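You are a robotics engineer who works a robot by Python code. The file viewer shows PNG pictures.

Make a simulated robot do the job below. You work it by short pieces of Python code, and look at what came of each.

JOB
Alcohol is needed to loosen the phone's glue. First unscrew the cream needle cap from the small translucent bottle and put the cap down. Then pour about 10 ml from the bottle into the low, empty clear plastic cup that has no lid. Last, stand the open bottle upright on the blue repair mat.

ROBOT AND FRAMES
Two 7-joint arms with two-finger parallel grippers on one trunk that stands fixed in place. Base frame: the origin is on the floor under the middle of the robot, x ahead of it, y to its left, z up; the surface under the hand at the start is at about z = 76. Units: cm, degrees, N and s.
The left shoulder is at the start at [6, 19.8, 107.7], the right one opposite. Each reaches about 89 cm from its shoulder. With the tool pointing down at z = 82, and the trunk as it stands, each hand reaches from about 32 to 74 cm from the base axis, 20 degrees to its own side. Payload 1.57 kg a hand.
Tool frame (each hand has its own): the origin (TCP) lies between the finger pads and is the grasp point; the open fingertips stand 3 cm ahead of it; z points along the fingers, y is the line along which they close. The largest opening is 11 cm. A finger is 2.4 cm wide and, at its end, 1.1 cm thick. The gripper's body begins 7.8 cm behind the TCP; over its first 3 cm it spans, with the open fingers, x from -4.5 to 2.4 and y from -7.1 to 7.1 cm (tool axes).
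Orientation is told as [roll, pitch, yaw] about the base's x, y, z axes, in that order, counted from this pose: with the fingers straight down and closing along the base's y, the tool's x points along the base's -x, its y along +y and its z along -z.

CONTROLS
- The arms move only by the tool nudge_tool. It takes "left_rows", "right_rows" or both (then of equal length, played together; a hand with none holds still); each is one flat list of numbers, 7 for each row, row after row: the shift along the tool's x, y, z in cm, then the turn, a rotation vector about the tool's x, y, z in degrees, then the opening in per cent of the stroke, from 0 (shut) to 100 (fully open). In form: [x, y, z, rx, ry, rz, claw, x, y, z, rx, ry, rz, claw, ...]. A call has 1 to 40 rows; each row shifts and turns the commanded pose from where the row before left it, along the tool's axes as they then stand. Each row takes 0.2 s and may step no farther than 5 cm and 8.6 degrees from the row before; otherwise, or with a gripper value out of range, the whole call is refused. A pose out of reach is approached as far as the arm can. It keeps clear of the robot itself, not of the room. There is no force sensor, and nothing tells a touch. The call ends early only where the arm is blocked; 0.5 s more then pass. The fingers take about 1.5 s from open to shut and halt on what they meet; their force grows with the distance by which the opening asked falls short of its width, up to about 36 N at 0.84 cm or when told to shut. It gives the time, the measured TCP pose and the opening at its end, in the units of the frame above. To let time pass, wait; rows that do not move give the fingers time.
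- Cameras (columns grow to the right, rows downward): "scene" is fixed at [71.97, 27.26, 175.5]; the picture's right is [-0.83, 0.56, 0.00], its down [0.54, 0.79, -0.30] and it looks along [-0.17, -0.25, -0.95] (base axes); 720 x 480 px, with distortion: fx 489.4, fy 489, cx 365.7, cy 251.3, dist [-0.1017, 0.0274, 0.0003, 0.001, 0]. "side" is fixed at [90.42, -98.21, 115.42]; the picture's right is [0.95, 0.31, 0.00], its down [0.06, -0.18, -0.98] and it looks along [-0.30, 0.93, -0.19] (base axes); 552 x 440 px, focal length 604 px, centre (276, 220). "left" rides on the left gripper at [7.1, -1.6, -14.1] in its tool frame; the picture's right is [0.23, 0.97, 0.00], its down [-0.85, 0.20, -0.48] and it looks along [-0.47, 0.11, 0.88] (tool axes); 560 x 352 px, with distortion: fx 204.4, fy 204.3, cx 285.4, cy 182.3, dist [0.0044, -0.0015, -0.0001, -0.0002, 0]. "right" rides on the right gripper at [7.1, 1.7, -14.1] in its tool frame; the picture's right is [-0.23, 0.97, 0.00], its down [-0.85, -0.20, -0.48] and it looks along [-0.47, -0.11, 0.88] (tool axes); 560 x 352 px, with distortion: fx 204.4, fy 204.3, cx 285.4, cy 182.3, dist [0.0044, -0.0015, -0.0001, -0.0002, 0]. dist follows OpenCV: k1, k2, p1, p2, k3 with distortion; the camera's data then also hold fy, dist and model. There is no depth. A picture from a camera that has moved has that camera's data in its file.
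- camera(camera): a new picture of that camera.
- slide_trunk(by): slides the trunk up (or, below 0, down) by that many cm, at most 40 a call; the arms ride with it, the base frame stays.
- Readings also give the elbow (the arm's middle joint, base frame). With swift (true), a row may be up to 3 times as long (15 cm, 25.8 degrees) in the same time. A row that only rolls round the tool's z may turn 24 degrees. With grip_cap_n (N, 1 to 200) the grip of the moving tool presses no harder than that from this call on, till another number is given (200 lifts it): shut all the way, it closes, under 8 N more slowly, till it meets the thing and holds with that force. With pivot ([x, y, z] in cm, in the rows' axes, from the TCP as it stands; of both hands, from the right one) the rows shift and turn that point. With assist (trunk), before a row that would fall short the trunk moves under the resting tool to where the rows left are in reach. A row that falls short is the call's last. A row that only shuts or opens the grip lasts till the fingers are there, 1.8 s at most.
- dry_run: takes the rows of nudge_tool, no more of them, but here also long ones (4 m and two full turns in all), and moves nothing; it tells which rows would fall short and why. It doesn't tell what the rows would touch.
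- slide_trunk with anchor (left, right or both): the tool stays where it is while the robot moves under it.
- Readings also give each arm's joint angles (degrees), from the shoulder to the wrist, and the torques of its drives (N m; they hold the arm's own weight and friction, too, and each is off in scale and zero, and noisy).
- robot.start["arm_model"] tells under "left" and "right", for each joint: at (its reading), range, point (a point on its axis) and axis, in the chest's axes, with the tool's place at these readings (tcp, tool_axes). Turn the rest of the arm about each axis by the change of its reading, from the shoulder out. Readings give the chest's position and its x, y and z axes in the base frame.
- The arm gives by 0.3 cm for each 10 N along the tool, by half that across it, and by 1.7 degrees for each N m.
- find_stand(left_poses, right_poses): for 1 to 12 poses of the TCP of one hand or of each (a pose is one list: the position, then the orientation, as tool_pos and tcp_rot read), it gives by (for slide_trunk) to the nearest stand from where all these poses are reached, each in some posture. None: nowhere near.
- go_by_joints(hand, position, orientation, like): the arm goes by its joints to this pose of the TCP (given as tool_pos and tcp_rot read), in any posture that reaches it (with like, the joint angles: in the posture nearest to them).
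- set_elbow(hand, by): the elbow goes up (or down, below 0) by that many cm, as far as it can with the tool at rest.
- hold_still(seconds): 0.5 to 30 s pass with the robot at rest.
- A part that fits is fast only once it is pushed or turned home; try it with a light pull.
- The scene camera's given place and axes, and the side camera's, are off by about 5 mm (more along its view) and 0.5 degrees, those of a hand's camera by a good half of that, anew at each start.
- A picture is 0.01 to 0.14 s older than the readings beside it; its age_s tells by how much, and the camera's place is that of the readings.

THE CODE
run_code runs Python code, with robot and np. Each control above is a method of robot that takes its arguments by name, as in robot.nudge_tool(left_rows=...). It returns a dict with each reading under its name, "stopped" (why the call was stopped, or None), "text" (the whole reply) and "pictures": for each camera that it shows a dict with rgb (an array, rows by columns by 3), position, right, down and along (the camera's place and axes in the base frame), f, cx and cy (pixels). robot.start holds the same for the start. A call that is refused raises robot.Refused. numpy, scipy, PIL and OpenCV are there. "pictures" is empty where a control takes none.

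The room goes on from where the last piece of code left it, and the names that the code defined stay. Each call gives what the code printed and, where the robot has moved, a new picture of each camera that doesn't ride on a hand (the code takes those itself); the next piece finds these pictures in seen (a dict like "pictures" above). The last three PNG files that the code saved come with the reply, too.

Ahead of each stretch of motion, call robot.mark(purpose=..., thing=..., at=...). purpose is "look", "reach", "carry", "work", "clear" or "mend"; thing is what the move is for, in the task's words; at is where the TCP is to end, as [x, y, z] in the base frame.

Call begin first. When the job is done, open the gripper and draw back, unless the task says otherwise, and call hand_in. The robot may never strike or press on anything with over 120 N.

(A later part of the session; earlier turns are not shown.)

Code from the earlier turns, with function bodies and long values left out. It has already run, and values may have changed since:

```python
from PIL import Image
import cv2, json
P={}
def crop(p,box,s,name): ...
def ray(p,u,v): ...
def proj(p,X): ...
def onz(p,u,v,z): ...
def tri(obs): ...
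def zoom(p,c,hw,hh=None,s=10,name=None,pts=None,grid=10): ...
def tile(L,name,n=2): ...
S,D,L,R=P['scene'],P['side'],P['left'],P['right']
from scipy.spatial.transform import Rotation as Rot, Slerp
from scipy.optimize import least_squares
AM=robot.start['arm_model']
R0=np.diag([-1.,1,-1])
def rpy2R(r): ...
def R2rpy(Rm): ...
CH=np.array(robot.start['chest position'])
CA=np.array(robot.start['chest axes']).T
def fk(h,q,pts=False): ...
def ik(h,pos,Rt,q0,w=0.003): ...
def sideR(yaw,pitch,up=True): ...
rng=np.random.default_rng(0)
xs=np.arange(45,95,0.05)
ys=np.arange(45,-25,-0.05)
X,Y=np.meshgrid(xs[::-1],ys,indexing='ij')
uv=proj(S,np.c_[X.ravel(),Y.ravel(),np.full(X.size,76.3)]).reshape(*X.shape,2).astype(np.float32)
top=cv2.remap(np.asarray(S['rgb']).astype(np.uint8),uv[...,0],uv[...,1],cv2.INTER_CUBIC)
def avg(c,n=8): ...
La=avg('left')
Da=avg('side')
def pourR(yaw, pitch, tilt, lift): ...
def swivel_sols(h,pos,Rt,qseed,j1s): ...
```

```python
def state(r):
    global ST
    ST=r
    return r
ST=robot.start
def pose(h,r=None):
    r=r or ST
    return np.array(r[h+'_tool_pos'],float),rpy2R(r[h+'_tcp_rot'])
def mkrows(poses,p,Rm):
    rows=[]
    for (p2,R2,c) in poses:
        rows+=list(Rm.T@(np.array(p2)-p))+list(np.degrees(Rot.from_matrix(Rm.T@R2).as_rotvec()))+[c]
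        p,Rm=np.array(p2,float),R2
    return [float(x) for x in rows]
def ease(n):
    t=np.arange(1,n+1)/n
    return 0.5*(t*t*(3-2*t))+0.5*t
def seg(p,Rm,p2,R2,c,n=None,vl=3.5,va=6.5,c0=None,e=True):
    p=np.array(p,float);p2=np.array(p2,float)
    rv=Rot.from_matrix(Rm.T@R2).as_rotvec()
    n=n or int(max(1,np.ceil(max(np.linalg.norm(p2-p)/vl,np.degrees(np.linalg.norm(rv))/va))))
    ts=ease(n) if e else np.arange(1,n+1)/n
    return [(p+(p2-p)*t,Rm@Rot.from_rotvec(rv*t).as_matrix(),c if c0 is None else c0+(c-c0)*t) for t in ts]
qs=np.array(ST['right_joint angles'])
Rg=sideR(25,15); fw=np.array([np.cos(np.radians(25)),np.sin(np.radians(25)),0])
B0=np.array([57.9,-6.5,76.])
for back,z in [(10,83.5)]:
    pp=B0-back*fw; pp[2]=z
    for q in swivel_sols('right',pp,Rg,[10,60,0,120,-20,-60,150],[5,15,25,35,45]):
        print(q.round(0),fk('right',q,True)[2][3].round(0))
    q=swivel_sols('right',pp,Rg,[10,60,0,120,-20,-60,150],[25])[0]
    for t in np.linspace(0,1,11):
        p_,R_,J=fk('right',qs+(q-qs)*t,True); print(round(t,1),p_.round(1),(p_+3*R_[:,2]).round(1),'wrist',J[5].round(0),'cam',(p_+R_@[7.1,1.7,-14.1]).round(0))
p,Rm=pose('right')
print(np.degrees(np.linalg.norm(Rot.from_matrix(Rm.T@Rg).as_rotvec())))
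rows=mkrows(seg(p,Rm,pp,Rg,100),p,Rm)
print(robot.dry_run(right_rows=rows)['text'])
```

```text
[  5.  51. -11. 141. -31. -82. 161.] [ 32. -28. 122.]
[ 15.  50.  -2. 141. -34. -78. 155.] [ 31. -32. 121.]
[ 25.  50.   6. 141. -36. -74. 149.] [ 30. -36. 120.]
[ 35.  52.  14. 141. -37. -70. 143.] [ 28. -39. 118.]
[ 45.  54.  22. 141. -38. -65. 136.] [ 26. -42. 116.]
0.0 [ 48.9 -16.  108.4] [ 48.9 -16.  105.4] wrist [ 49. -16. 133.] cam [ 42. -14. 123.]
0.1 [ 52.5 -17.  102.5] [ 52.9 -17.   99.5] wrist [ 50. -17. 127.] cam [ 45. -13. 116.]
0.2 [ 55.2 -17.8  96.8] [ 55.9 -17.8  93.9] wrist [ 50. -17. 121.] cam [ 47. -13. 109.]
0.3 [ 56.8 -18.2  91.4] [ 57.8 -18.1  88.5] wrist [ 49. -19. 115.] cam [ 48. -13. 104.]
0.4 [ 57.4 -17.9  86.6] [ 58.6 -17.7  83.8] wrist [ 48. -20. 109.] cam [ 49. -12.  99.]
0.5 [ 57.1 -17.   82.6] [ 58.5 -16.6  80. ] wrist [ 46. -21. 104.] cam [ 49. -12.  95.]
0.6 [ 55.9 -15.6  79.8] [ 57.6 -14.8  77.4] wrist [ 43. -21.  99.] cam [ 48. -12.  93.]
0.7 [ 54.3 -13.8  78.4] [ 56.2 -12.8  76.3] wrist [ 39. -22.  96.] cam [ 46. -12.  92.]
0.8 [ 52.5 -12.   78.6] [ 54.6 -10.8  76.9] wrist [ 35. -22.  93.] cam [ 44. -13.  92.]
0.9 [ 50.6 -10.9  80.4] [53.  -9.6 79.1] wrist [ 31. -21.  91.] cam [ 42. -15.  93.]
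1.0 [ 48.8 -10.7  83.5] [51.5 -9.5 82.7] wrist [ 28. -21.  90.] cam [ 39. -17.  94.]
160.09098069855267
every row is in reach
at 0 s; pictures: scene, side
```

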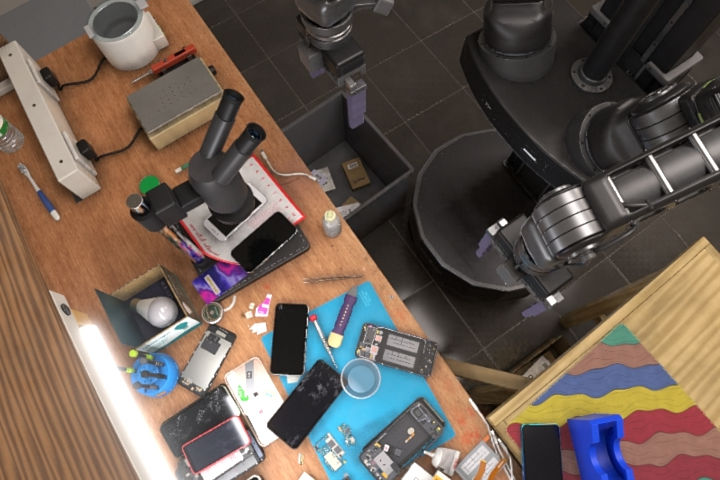

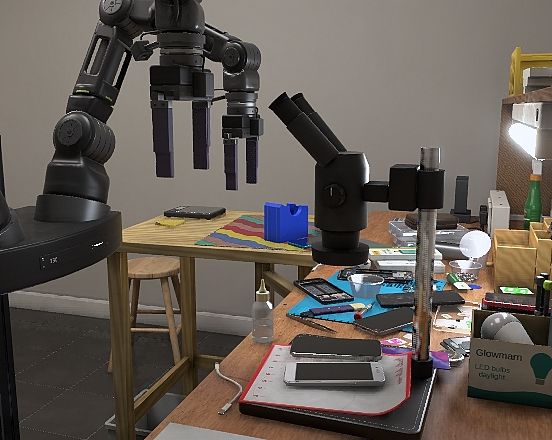

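```python
p,Rm=pose('right')
way=seg(p,Rm,pp,Rg,100,n=8,e=False)
way+=[(np.array([57.9,-6.5,80.2]),Rg,30),(np.array([59,4,82]),sideR(32,15),30)]
def test(way,h='right'):
    p,Rm=pose(h); r=robot.dry_run(**{h+'_rows':mkrows(way,p,Rm)}); print({k:v for k,v in r.items() if k!='pictures'})
test(way)
for yaw in (25,35,45):
    w2=way+[(np.array([69,15,85]),pourR(yaw,15,30,0)[0],30),(np.array([73,18,84]),pourR(yaw,15,70,25)[0],30),(np.array([73,18,83.5]),pourR(yaw,15,95,30)[0],30)]
    test(w2)
w2+=[(np.array([69,15,85]),pourR(yaw,15,30,0)[0],30)]
for (a,b,c) in way[:8]: print(a.round(0),b[:,2].round(2),(a+b@[7.1,1.7,-14.1]).round(0),(a+b@[0,0,-24.3]).round(0))
# own resolved-rate guess of the posture
q=qs.copy()
for (a,b,c) in seg(p,Rm,pp,Rg,100,n=24,e=False):
    q,e=ik('right',a,b,q,w=0.01); print(q.round(0),round(e,2))
```

```text
{'stopped': None, 'text': 'every row is in reach', 'every row is in reach': ''}
{'stopped': None, 'text': 'right hand would fall short: row 11, 12, 13 (row 11: joint 5 at its end (1 is at the shoulder); short by 12.1 cm and 24.0 degrees; another posture of the arm reaches the last pose; with assist the robot looks for a place from which the rows are in reach)', 'right hand would fall short': 'row 11, 12, 13 (row 11: joint 5 at its end (1 is at the shoulder); short by 12.1 cm and 24.0 degrees; another posture of the arm reaches the last pose; with assist the robot looks for a place from which the rows are in reach)'}
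{'stopped': None, 'text': 'right hand would fall short: row 11, 12, 13 (row 11: joint 5 at its end (1 is at the shoulder); short by 9.7 cm and 19.0 degrees; another posture of the arm reaches the last pose; with assist the robot looks for a place from which the rows are in reach)', 'right hand would fall short': 'row 11, 12, 13 (row 11: joint 5 at its end (1 is at the shoulder); short by 9.7 cm and 19.0 degrees; another posture of the arm reaches the last pose; with assist the robot looks for a place from which the rows are in reach)'}
{'stopped': None, 'text': 'every row is in reach', 'every row is in reach': ''}
[ 49. -15. 105.] [-0.02  0.22 -0.98] [ 43. -15. 120.] [ 49. -21. 129.]
[ 49. -15. 102.] [ 0.02  0.42 -0.91] [ 44. -16. 117.] [ 48. -25. 124.]
[ 49. -14.  99.] [ 0.12  0.58 -0.81] [ 44. -17. 114.] [ 46. -28. 119.]
[ 49. -13.  96.] [ 0.26  0.68 -0.68] [ 43. -18. 110.] [ 43. -30. 113.]
[ 49. -13.  93.] [ 0.43  0.72 -0.55] [ 43. -18. 106.] [ 39. -30. 106.]
[ 49. -12.  90.] [ 0.6   0.68 -0.43] [ 42. -18. 102.] [ 34. -29. 100.]
[ 49. -11.  87.] [ 0.75  0.57 -0.32] [ 40. -18.  98.] [ 31. -25.  94.]
[ 49. -11.  84.] [ 0.88  0.41 -0.26] [ 39. -17.  94.] [ 28. -21.  90.]
[-43.  18. -36.  93.  -5.  75.  14.] 0.0
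[-41.  18. -37.  94.  -1.  73.  16.] 0.0
[-39.  18. -37.  96.   3.  71.  18.] 0.0
[-37.  18. -37.  98.   8.  69.  20.] 0.0
[-36.  17. -38. 100.  12.  66.  21.] 0.0
[-34.  17. -38. 103.  17.  64.  21.] 0.0
[-32.  17. -38. 105.  22.  61.  22.] 0.0
[-30.  17. -38. 108.  27.  58.  21.] 0.0
[-28.  17. -38. 111.  33.  56.  20.] 0.0
[-25.  17. -37. 114.  39.  53.  19.] 0.0
[-23.  17. -37. 117.  46.  51.  16.] 0.0
[-20.  17. -36. 120.  53.  49.  13.] 0.0
[-18.  18. -35. 123.  61.  48.   9.] 0.01
[-15.  19. -34. 126.  70.  48.   5.] 0.01
[-13.  21. -33. 129.  79.  48.  -0.] 0.01
[-11.  23. -32. 132.  89.  50.  -5.] 0.01
[ -9.  25. -30. 134.  98.  52.  -9.] 0.01
[ -7.  28. -29. 136. 106.  55. -13.] 0.01
[ -5.  32. -27. 138. 115.  59. -15.] 0.01
[ -4.  35. -25. 140. 122.  64. -17.] 0.01
[ -2.  39. -23. 141. 130.  69. -18.] 0.0
[ -1.  43. -20. 141. 136.  74. -18.] 0.0
[  1.  47. -16. 142. 143.  78. -18.] 0.0
[ 10.  50.  -7. 141. 147.  80. -22.] 0.02
at 0 s; pictures: scene, side
```

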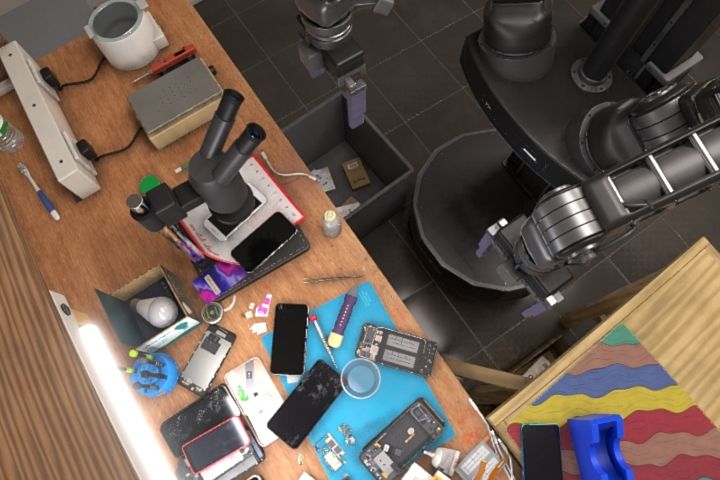

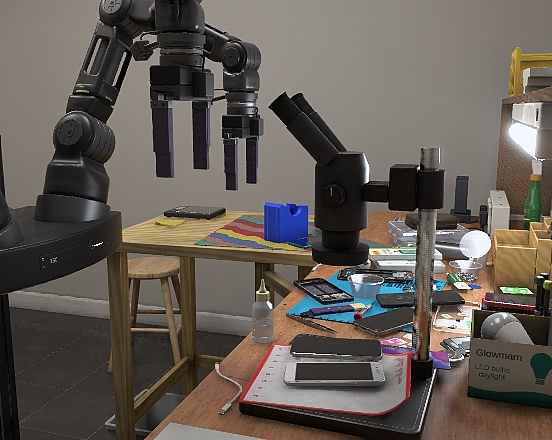

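```python
CUP=np.array([70.3,22.7,80.1])
def pourpose(yaw,tilt,lift,lipz=82.6,short=1.2,m=4.7):
    Rt,b=pourR(yaw,15,tilt,lift); d=np.array([-np.sin(np.radians(yaw)),np.cos(np.radians(yaw)),0])
    mouth=CUP-short*d; mouth[2]=lipz+0.8
    return mouth-m*b,Rt
for yaw in (45,55,65):
    for lift in (15,25):
        pos,Rt=pourpose(yaw,90,lift)
        print(yaw,lift,pos.round(1),Rt[:,2].round(2))
        for q in swivel_sols('right',pos,Rt,[0,70,0,70,150,40,-110],[-45,-25,-5,10]):
            J=fk('right',q,True)[2];print('    ',q.round(0),J[3].round(0),J[5].round(0))
for name,pos,Rt in [('G30',[57.9,-6.5,80.2],sideR(30,15)),('G40',[57.9,-6.5,80.2],sideR(40,15)),('U45',[59,4,82],sideR(45,15)),('pre55',[72,15,84],sideR(55,15)),('place45',[60.2,11,80.4],sideR(45,15))]:
    print(name)
    for q in swivel_sols('right',np.array(pos),Rt,[0,60,0,110,150,60,-20],[-25,-5,15,35]):
        J=fk('right',q,True)[2];print('    ',q.round(0),J[3].round(0),J[5].round(0))
for yaw in (50,55,60,65):
    p,Rm=pose('right')
    w=seg(p,Rm,pp,Rg,100,n=8,e=False)+[(np.array([57.9,-6.5,80.2]),Rg,30),(np.array([59,4,82]),sideR(45,15),30),(np.array([71,15,85]),pourR(yaw,15,30,0)[0],30)]
    w+=[(*pourpose(yaw,70,15),30),(*pourpose(yaw,100,20),30),(np.array([69,15,85]),pourR(yaw,15,30,0)[0],30),(np.array([60.2,11,80.4]),sideR(45,15),30)]
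    test(w)
```

```text
45 15 [74.5 18.5 83.4] [ 0.84  0.48 -0.25]
     [-45.  91. -39.  66. 182.  35. -70.] [ 29.   0. 111.] [54.  7. 89.]
     [ -25.   83.   -6.   66.  178.   35. -105.] [ 34.  -8. 112.] [54.  7. 89.]
     [  -5.   87.   26.   66.  174.   34. -139.] [ 37. -15. 108.] [54.  7. 89.]
     [  10.  100.   55.   66.  173.   31. -173.] [ 36. -19. 100.] [54.  7. 89.]
45 25 [74.5 18.5 83.4] [ 0.8   0.44 -0.41]
     [-45.  87. -38.  65. 172.  22. -67.] [ 29.  -0. 114.] [55.  8. 93.]
     [ -25.   80.   -3.   65.  189.   22. -121.] [ 34.  -8. 114.] [55.  8. 93.]
     [  -5.   85.   31.   65.  199.   27. -166.] [ 37. -15. 109.] [55.  8. 93.]
     [  10.  101.   65.   65.  198.   34. -205.] [ 36. -19. 100.] [55.  8. 93.]
55 15 [75.1 19.3 83.4] [ 0.75  0.62 -0.25]
     [-45.  98. -53.  60. 167.  41. -46.] [ 29.   1. 108.] [57.  4. 89.]
     [-25.  85. -13.  60. 153.  33. -81.] [ 34.  -8. 111.] [57.  4. 89.]
     [  -5.   87.   23.   60.  150.   24. -116.] [ 37. -15. 108.] [57.  4. 89.]
     [  10.   99.   54.   60.  163.   16. -165.] [ 36. -20. 101.] [57.  4. 89.]
55 25 [75.1 19.3 83.4] [ 0.71  0.57 -0.41]
     [-45.  93. -50.  59. 148.  31. -37.] [ 30.   0. 111.] [58.  5. 93.]
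     [-25.  81.  -9.  59. 148.  19. -81.] [ 34.  -8. 113.] [58.  5. 93.]
     [  -5.   85.   28.   59.  182.   13. -152.] [ 37. -16. 109.] [58.  5. 93.]
     [  10.  100.   64.   59.  213.   20. -224.] [ 36. -19. 100.] [58.  5. 93.]
65 15 [75.6 20.2 83.4] [ 0.63  0.74 -0.25]
     [-25.  90. -22.  49. 132.  37. -55.] [ 34.  -8. 109.] [60.  2. 89.]
     [ -5.  90.  21.  49. 104.  20. -73.] [ 36. -15. 106.] [60.  2. 89.]
     [ 10. 104.  64.  49.  -2.   3. -12.] [ 36. -19.  99.] [60.  2. 89.]
65 25 [75.6 20.2 83.4] [ 0.6   0.68 -0.41]
     [-25.  86. -17.  49. 112.  25. -44.] [ 34.  -8. 111.] [61.  4. 93.]
     [ -5.  88.  27.  49.  69.   6. -45.] [ 37. -15. 107.] [61.  4. 93.]
     [  10.  109.   83.   49.  255.   20. -288.] [ 35. -18.  97.] [61.  4. 93.]
G30
     [-25.  68. -33. 121. 158.  80.  10.] [ 34. -13. 119.] [ 38. -18.  86.]
     [ -5.  60. -15. 121. 150.  72.  -7.] [ 34. -22. 120.] [ 38. -18.  86.]
     [ 15.  59.   4. 121. 145.  63. -22.] [ 33. -31. 117.] [ 38. -18.  86.]
     [ 35.  63.  23. 121. 142.  53. -38.] [ 30. -38. 113.] [ 38. -18.  86.]
G40
     [-25.  71. -40. 116. 145.  83.  16.] [ 34. -12. 118.] [ 40. -22.  86.]
     [ -5.  60. -20. 116. 135.  71.   0.] [ 34. -23. 120.] [ 40. -22.  86.]
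     [ 15.  57.   0. 116. 129.  59. -12.] [ 33. -31. 118.] [ 40. -22.  86.]
     [ 35.  60.  20. 116. 125.  46. -24.] [ 30. -38. 114.] [ 40. -22.  86.]
U45
     [-25.  66. -25. 112. 146.  69.   8.] [ 33. -13. 121.] [ 42. -13.  88.]
     [ -5.  61.  -5. 112. 139.  58.  -7.] [ 34. -22. 120.] [ 42. -13.  88.]
     [ 15.  62.  15. 112. 136.  47. -22.] [ 34. -30. 116.] [ 42. -13.  88.]
     [ 35.  71.  36. 112. 138.  34. -43.] [ 32. -37. 109.] [ 42. -13.  88.]
pre55
     [-25.  81. -26.  67. 128.  50.  37.] [ 35.  -9. 113.] [59. -4. 90.]
     [ -5.  77.   7.  67. 108.  33.  24.] [ 37. -18. 112.] [59. -4. 90.]
     [15. 86. 42. 67. 77. 13. 21.] [ 36. -25. 105.] [59. -4. 90.]
place45
     [-25.  70. -16. 104. 152.  62.   3.] [ 34. -11. 118.] [44. -6. 87.]
     [ -5.  68.   4. 104. 147.  53. -15.] [ 36. -20. 116.] [44. -6. 87.]
     [ 15.  73.  25. 104. 145.  42. -35.] [ 36. -28. 111.] [44. -6. 87.]
     [ 35.  88.  46. 104. 152.  30. -68.] [ 33. -34. 101.] [44. -6. 87.]
{'stopped': None, 'text': 'right hand would fall short: row 13, 14 (row 13: joint 5 at its end (1 is at the shoulder); short by 0.9 cm and 12.0 degrees; another posture of the arm reaches the last pose; with assist the robot looks for a place from which the rows are in reach)', 'right hand would fall short': 'row 13, 14 (row 13: joint 5 at its end (1 is at the shoulder); short by 0.9 cm and 12.0 degrees; another posture of the arm reaches the last pose; with assist the robot looks for a place from which the rows are in reach)'}
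{'stopped': None, 'text': 'every row is in reach', 'every row is in reach': ''}
{'stopped': None, 'text': 'every row is in reach', 'every row is in reach': ''}
{'stopped': None, 'text': 'every row is in reach', 'every row is in reach': ''}
at 0 s; pictures: scene, side
```

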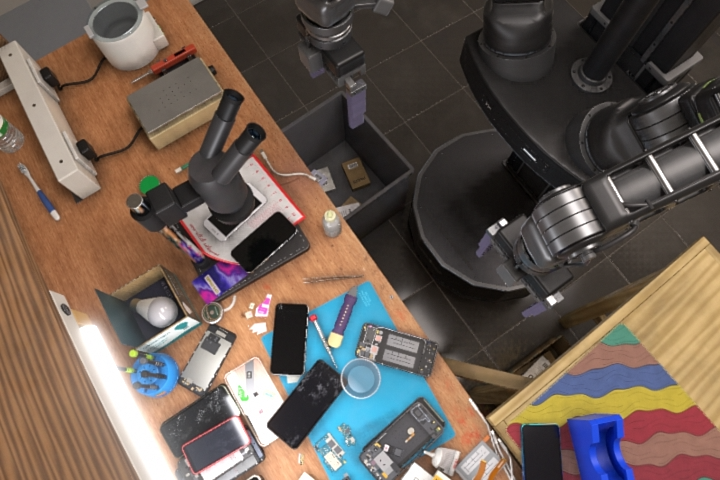

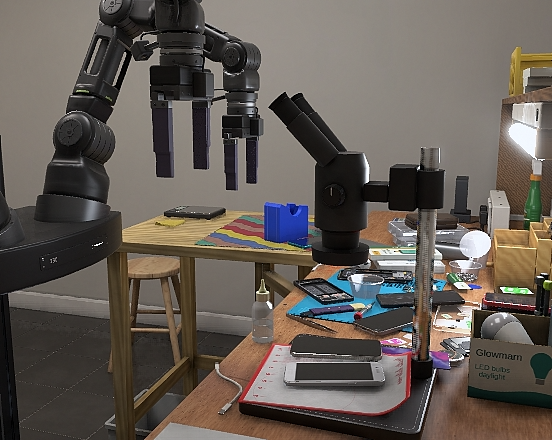

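```python
CMD={h:pose(h,robot.start) for h in ('left','right')}
CL={'left':100,'right':100}
def move(left=None,right=None,dry=True,**kw):
    ways={h:list(w) for h,w in (('left',left),('right',right)) if w}
    n=max(len(w) for w in ways.values())
    args={}
    for h,w in ways.items():
        w+= [w[-1]]*(n-len(w))
        args[h+'_rows']=mkrows(w,*CMD[h])
    if dry:
        d=robot.dry_run(**args)
        if 'every row is in reach' not in d['text'] or 'short' in d['text']:
            print('NOT MOVED:',d['text']); return None
    r=state(robot.nudge_tool(**args,**kw))
    for h,w in ways.items():
        CMD[h]=(np.array(w[-1][0],float),w[-1][1]); CL[h]=w[-1][2]
        p,Rm=pose(h)
        print(h,p,r[h+'_tcp_rot'],'w',r[h+'_gripper_width'],'err',(p-CMD[h][0]).round(2),np.degrees(Rot.from_matrix(Rm@CMD[h][1].T).as_rotvec()).round(2),'q',r[h+'_joint angles'],'tau',r[h+'_joint torques'])
    print('t',r['time'],'stopped',r['stopped'],'chest',r['chest position'])
    return r
Rg=sideR(30,15); fw=np.array([np.cos(np.radians(30)),np.sin(np.radians(30)),0])
pp=B0-8*fw; pp[2]=82
robot.mark(purpose='reach',thing='small translucent bottle',at=[57.9,-6.5,80.2])
r=move(right=seg(*CMD['right'],pp,Rg,58,n=26,c0=100))
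R1=avg('right',6)
crop(R1,(0,0,560,352),2.4,'a.png')
```

```text
right [ 50.9  -10.54  82.04] [0.3, 74.8, -149.4] w 6.47 err [-0.07 -0.04  0.04] [-0.17  0.13  0.31] q [13.9, 51.8, -5.5, 134.9, 139.1, 73.4, -20.2] tau [-4.65, -13.65, 3.03, 0.28, -0.6, 1.35, -0.05]
t 6.8 stopped None chest [0.15, 0.02, 107.81]
at 7 s; pictures: scene, side, a.png
```

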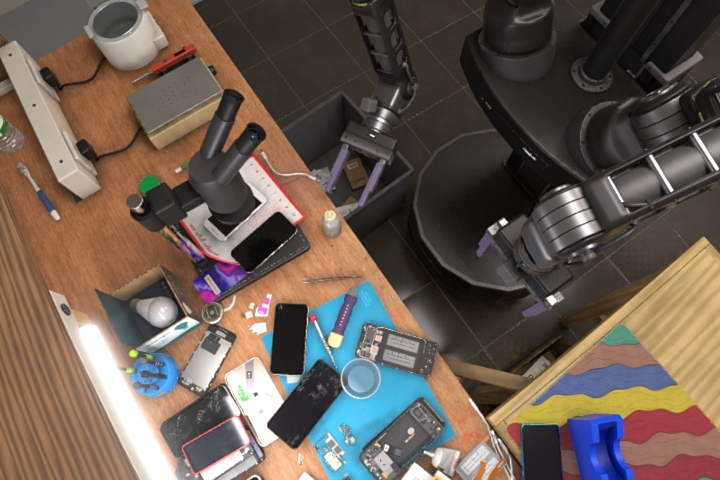

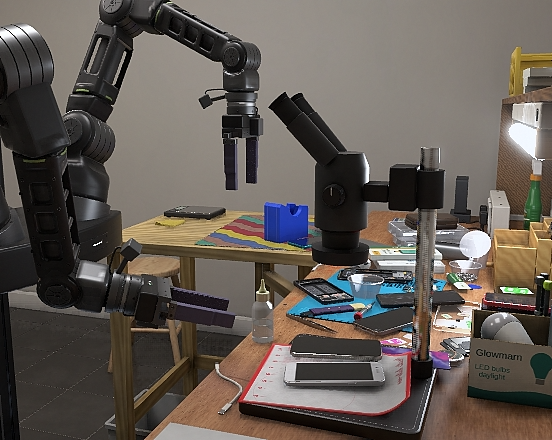

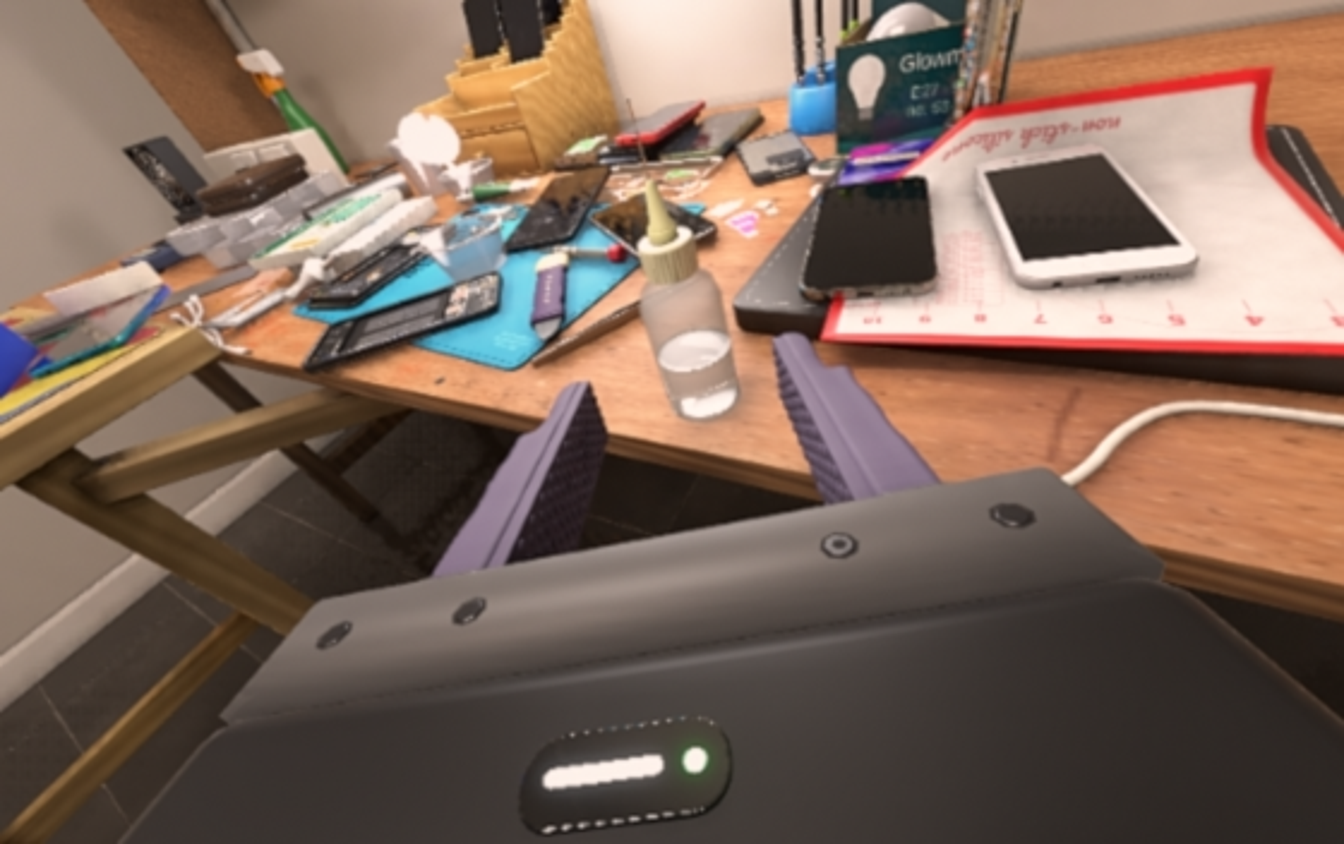

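```python
def ring(c,r,z,n=48,ax=None):
    a=np.linspace(0,2*np.pi,n,endpoint=False)
    return np.c_[c[0]+r*np.cos(a),c[1]+r*np.sin(a),np.full(n,z)]
Da=avg('side',8); Sa=avg('scene',6)
zoom(R1,(285,125),40,56,s=11,name='a.png',grid=5)
zoom(Da,(262,305),24,45,s=14,name='b.png',grid=5)
zoom(La,(88,172),42,28,s=14,name='c.png',grid=5)
```

```text
at 7 s; pictures: a.png, b.png, c.png
```

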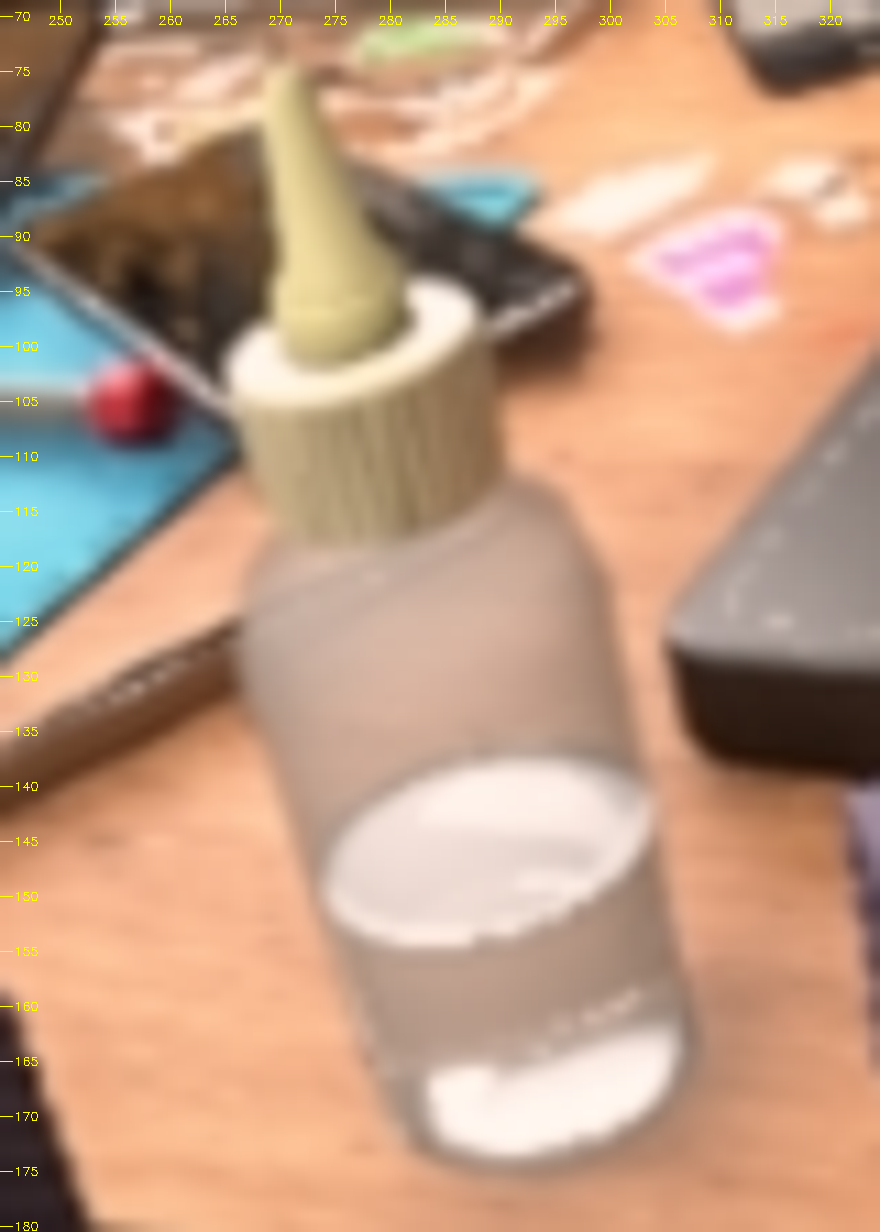

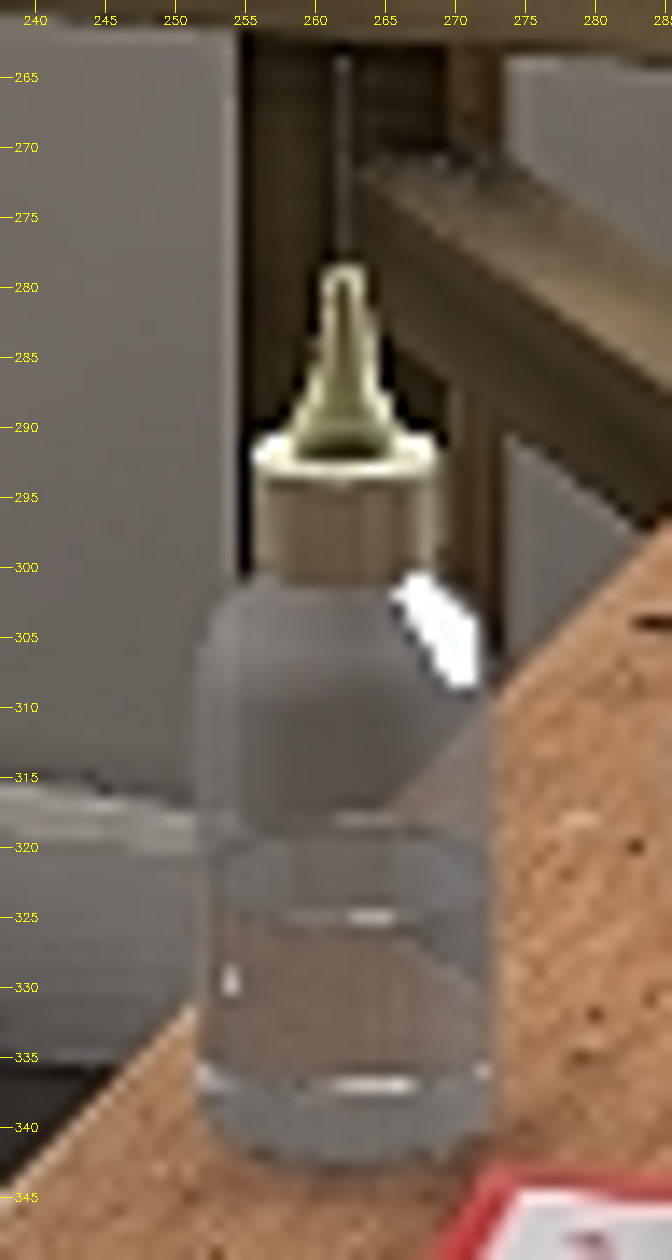

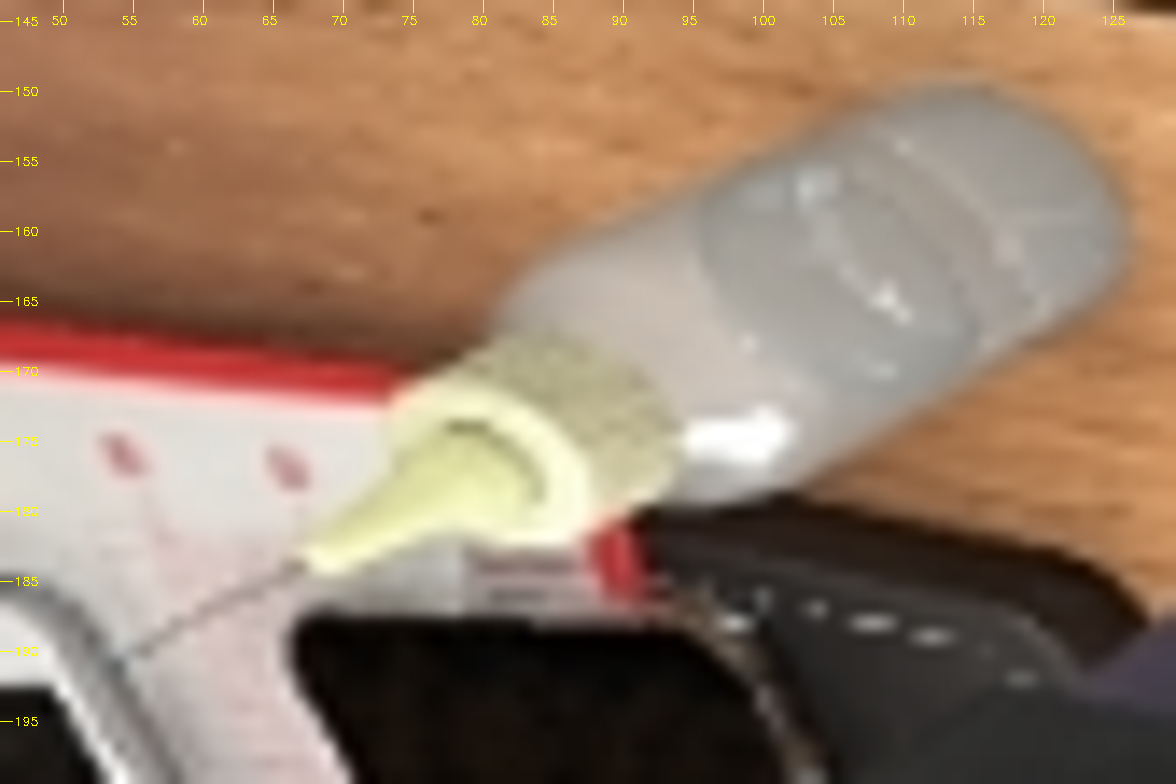

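```python
def tips(h,r):
    p,Rm=pose(h,r); w=r[h+'_gripper_width']/2
    return np.array([p+Rm@[sx*1.2,sy*(w+t),3] for sy in(-1,1) for sx in(-1,1) for t in(0,1.1)])
ST1=ST
t0r,t0l,t1r=tips('right',robot.start),tips('left',robot.start),tips('right',ST1)
tile([zoom(D,(183,165),35,s=8,pts=t0r),zoom(D,(241,175),35,s=8,pts=t0l),zoom(Da,(220,315),35,s=8,pts=t1r),zoom(Sa,(345,185),35,s=8,pts=t1r)],'a.png')
tile([zoom(R1,(243,172),28,s=10,pts=t1r),zoom(R1,(335,155),28,s=10,pts=t1r),zoom(La,(210,150),28,s=10,pts=t0l),zoom(La,(352,178),28,s=10,pts=t0l)],'b.png')
tile([zoom(R1,(198,102),28,s=10),zoom(R1,(215,145),28,s=10),zoom(R1,(345,135),28,s=10),zoom(Sa,(505,255),28,s=10,pts=t0l)],'c.png')
```

```text
at 7 s; pictures: a.png, b.png, c.png
```

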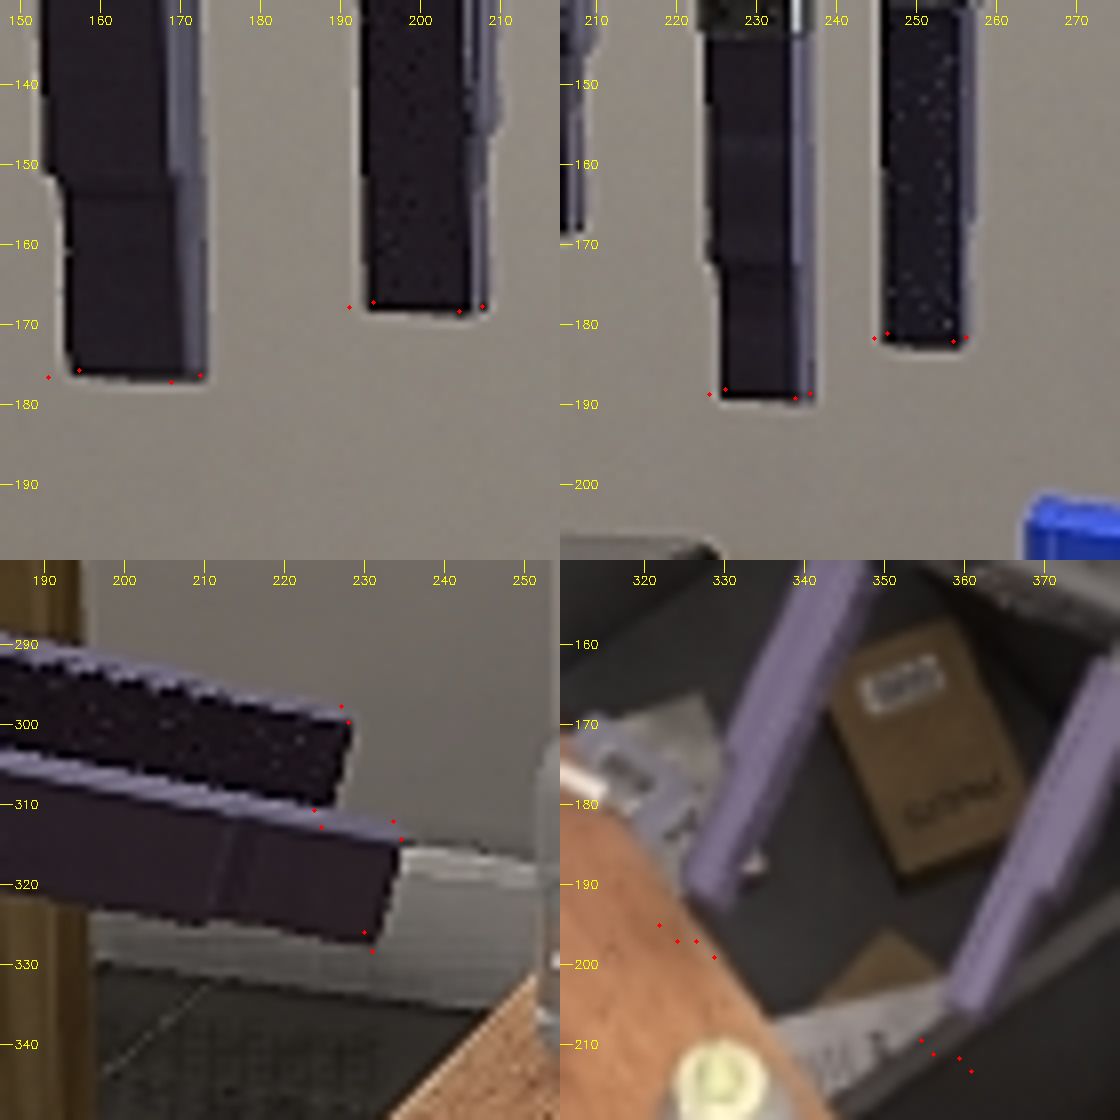

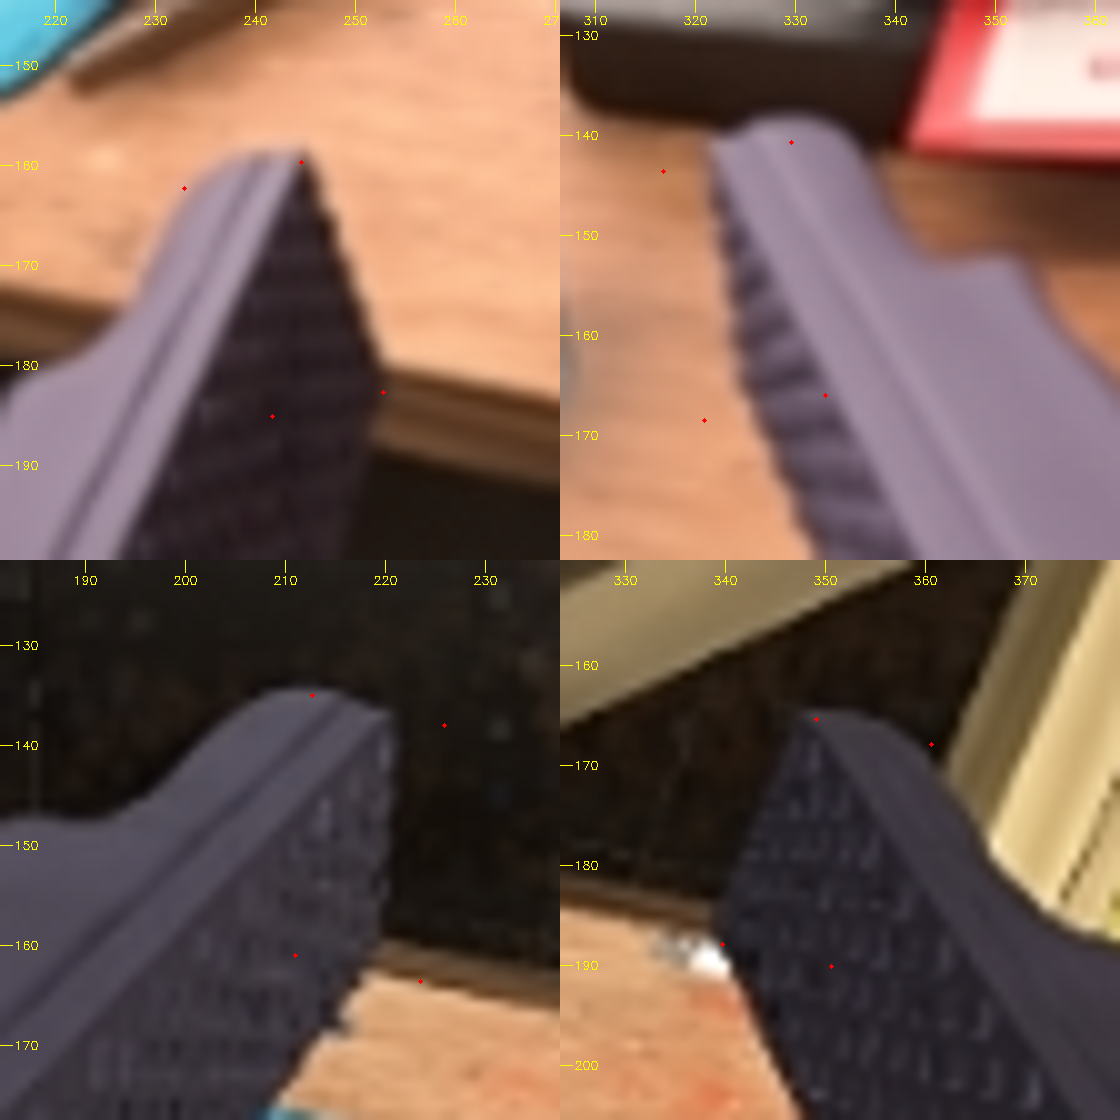

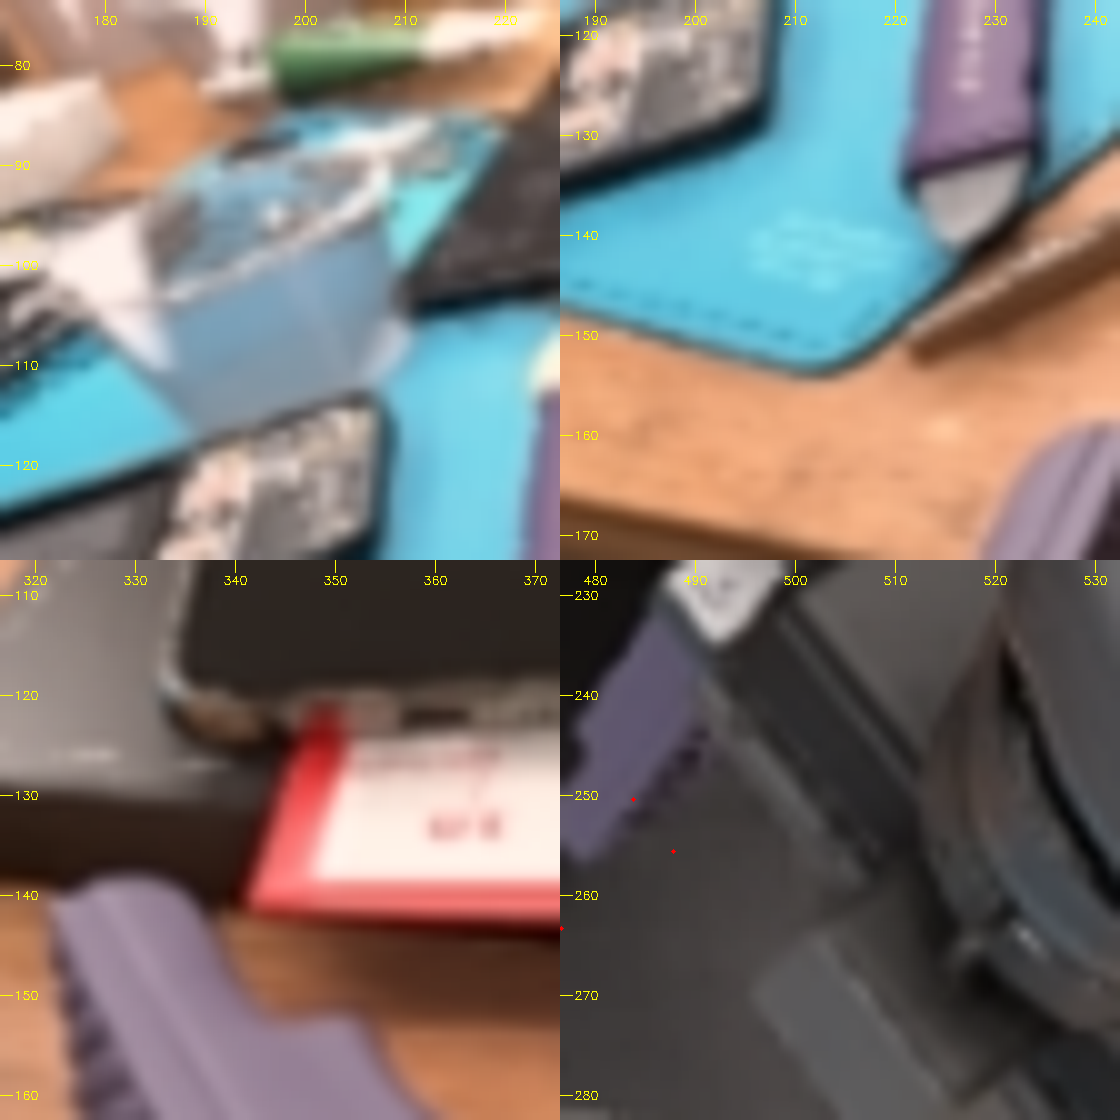

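```python
def corr(p,x):
    q=dict(p); M=np.array([p['right'],p['down'],p['along']],float).T
    u,_,vt=np.linalg.svd(M); M=u@vt
    M2=M@Rot.from_rotvec(np.radians(x[3:6])).as_matrix()
    q['position']=np.array(p['position'])+M@x[:3]; q['right'],q['down'],q['along']=M2.T
    return q
views={'S':(Sa,0),'D':(Da,1),'L':(La,2),'R':(R,3),'R1':(R1,3)}
OBS={'cap':dict(S=(329.6,214.9),D=(262.1,291.8),L=(80.3,176.3),R=(344.3,151.8),R1=(276.6,99.3)),
 'tip':dict(D=(262,278.8),L=(68,183.4),R1=(270.8,75.5)),
 'liq':dict(D=(262.4,321.6),L=(105.6,163.4),R1=(288.8,145.4)),
 'rim':dict(S=(360.2,378),D=(365.3,278.8),R=(476.3,166.3),R1=(191.5,95.7)),
 'cupb':dict(S=(360.5,378.6),D=(365.5,295),R=(464.7,161)),
 'ball':dict(S=(313.2,318),D=(357.7,315.8),R1=(256.5,105.2)),
 'red':dict(S=(304.6,216.3),R=(319.3,161),R1=(341,141.3),L=(90.3,169.5))}
OBS['red'].pop('L')
# finger inner tip corners: view, hand, state, sx, sy, u, v
FO=[('R1','right',ST1,1,-1,245,158.6),('R1','right',ST1,-1,-1,253,181),('R1','right',ST1,1,1,321.3,140.8),
    ('R','right',robot.start,1,1,349.2,135.5),
    ('L','left',robot.start,1,-1,220.8,136.8),('L','left',robot.start,1,1,347.7,164.4),('L','left',robot.start,-1,1,338.3,185.5),
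    ('D','right',robot.start,-1,-1,173.3,177),('D','right',robot.start,1,1,193.3,168.5),('D','right',robot.start,-1,1,206.3,169),
    ('D','left',robot.start,-1,-1,237.3,189.6),('D','left',robot.start,1,1,245.7,182.5),('D','left',robot.start,-1,1,254.6,183.2),
    ('D','right',ST1,1,-1,228.6,300.3),('D','right',ST1,1,1,234.3,313.4),
    ('S','right',ST1,1,1,329,191.5),('S','right',ST1,1,-1,357.8,204.5)]
names=list(OBS)
def resid(x,show=False):
    cam=x[:24].reshape(4,6); fg=x[24:27]; X=x[27:].reshape(-1,3); out=[]
    V={k:corr(p,cam[i]) for k,(p,i) in views.items()}
    for n,Xi in zip(names,X):
        for k,uv in OBS[n].items():
            e=proj(V[k],Xi)[0]-uv; out+=list(e/0.5)
            if show: print(n,k,e.round(1))
    for k,h,st,sx,sy,u,v in FO:
        p,Rm=pose(h,st); e=proj(V[k],p+Rm@[sx*fg[0],sy*(st[h+'_gripper_width']/2+fg[1]),fg[2]])[0]-[u,v]; out+=list(e/0.9)
        if show: print(k,h,sx,sy,e.round(1))
    sig=np.array([[.5,.5,.9,.5,.5,.5]]*2+[[.25,.25,.35,.3,.3,.3]]*2)
    out+=list((cam/sig).ravel())+list((fg-[1.2,0.1,3])/0.12)
    out+=list((X[0,:2]-X[1,:2])/0.02)+list((X[0,:2]-X[2,:2])/0.02)+list((X[3,:2]-X[4,:2])/0.02)
    return np.array(out)
X0=np.array([tri([(views[k][0],*uv) for k,uv in OBS[n].items()])[0] for n in names])
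sol=least_squares(resid,np.r_[np.zeros(24),1.2,0.1,3,X0.ravel()],loss='soft_l1')
resid(sol.x,True)
CAM=dict(zip(['scene','side','left','right'],sol.x[:24].reshape(4,6))); print(CAM,sol.x[24:27])
cov=np.linalg.inv(sol.jac.T@sol.jac); sd=np.sqrt(np.diag(cov))[27:].reshape(-1,3)
PT=dict(zip(names,sol.x[27:].reshape(-1,3)))
for n,s_ in zip(names,sd): print(n,PT[n],s_)
```

```text
cap S [-0.1 -0.7]
cap D [ 0.1 -0.3]
cap L [0.1 0.2]
cap R [ 0.4 -0.1]
cap R1 [0.3 0.2]
tip D [0.2 0.1]
tip L [-0.1 -0.4]
tip R1 [-0.1 -0.1]
liq D [-0.2  0.5]
liq L [-0.   0.1]
liq R1 [-0.2 -0.2]
rim S [ 0.1 -0. ]
rim D [0.1 0. ]
rim R [0.1 0.6]
rim R1 [0.1 0.2]
cupb S [-0.   0.2]
cupb D [-0.6 -0.1]
cupb R [-0.1 -0.1]
ball S [-0.  -0.1]
ball D [ 0.1 -0.1]
ball R1 [-0.   0.1]
red S [0.3 1. ]
red R [-1.7 -0.4]
red R1 [ 0.1 -0.3]
R1 right 1 -1 [0.2 0.4]
R1 right -1 -1 [-0.   0.1]
R1 right 1 1 [-0.3  1.3]
R right 1 1 [ 0.  -2.7]
L left 1 -1 [ 0.2 -0.2]
L left 1 1 [-0.3  0.1]
L left -1 1 [0.3 0.4]
D right -1 -1 [-0.2  0. ]
D right 1 1 [-0.2  0. ]
D right -1 1 [-0.2  0. ]
D left -1 -1 [-0.2 -0. ]
D left 1 1 [0.3 0.1]
D left -1 1 [ 0.8 -0.1]
D right 1 -1 [-0.1  0. ]
D right 1 1 [ 0.  -0.2]
S right 1 1 [-0.5 -0.1]
S right 1 -1 [-0.2 -0. ]
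{'scene': array([-0.15,  0.06, -0.25, -0.62, -0.16, -0.3 ]), 'side': array([-0.14,  0.1 , -0.2 ,  0.13,  0.  , -0.24]), 'left': array([ 0.24,  0.11,  0.03, -0.11,  0.09,  0.11]), 'right': array([-0.15,  0.06,  0.17, -0.19, -0.11,  0.01])} [1.14 0.14 3.02]
cap [58.3  -6.54 84.72] [0.07 0.06 0.08]
tip [58.3  -6.54 86.92] [0.07 0.06 0.08]
liq [58.3  -6.54 79.33] [0.07 0.06 0.09]
rim [70.77 23.14 79.89] [0.13 0.18 0.14]
cupb [70.77 23.14 76.4 ] [0.14 0.18 0.16]
ball [72.06  7.8  77.17] [0.12 0.13 0.12]
red [ 62.01 -11.47  77.82] [0.19 0.1  0.18]
at 7 s; pictures: none, as the robot has not moved
```

```python
def cam(c,n=6): return corr(avg(c,n),CAM[c])
R1c,Dc,Lc,Sc=corr(R1,CAM['right']),corr(Da,CAM['side']),corr(La,CAM['left']),corr(Sa,CAM['scene'])
B0=np.array([58.3,-6.54,76.])
def zoom(p,c,hw,hh=None,s=10,name=None,pts=None,grid=10,gain=None):
    hh=hh or hw
    x0,y0=int(c[0]-hw),int(c[1]-hh)
    src=np.asarray(p['rgb'],np.float32)
    M=np.array([[1/s,0,x0-0.5+0.5/s],[0,1/s,y0-0.5+0.5/s]])
    a=cv2.warpAffine(src,M,(2*hw*s,2*hh*s),flags=cv2.INTER_CUBIC|cv2.WARP_INVERSE_MAP)
    if gain: a=(a-gain[0])*255/(gain[1]-gain[0])
    a=np.ascontiguousarray(np.clip(a,0,255).astype(np.uint8))
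    if grid:
        for x in range(x0-x0%grid+grid,x0+2*hw,grid):
            X=int((x-x0+.5)*s); cv2.line(a,(X,0),(X,12),(255,255,0),1); cv2.putText(a,str(x),(X-12,24),0,0.4,(255,255,0),1)
        for y in range(y0-y0%grid+grid,y0+2*hh,grid):
            Y=int((y-y0+.5)*s); cv2.line(a,(0,Y),(12,Y),(255,255,0),1); cv2.putText(a,str(y),(14,Y+4),0,0.4,(255,255,0),1)
    if pts is not None:
        for u,v in proj(p,pts):
            if abs(u)<1e4 and abs(v)<1e4: cv2.circle(a,(int((u-x0+.5)*s),int((v-y0+.5)*s)),1,(255,0,0),-1)
    if name: Image.fromarray(a).save(name)
    return a
prof=[(1.55,76.0),(1.8,76.4),(1.72,79.33),(1.8,82.2),(1.45,83.1),(1.08,83.35),(1.08,84.72)]
pts=np.vstack([ring(B0,r_,z_,60) for r_,z_ in prof])
zoom(R1c,(285,133),30,46,s=14,name='a.png',grid=5,pts=pts)
zoom(Dc,(262,315),18,32,s=18,name='b.png',grid=5,pts=pts)
zoom(Lc,(98,168),32,22,s=16,name='c.png',grid=5,pts=pts)
```

```text
at 7 s; pictures: a.png, b.png, c.png
```

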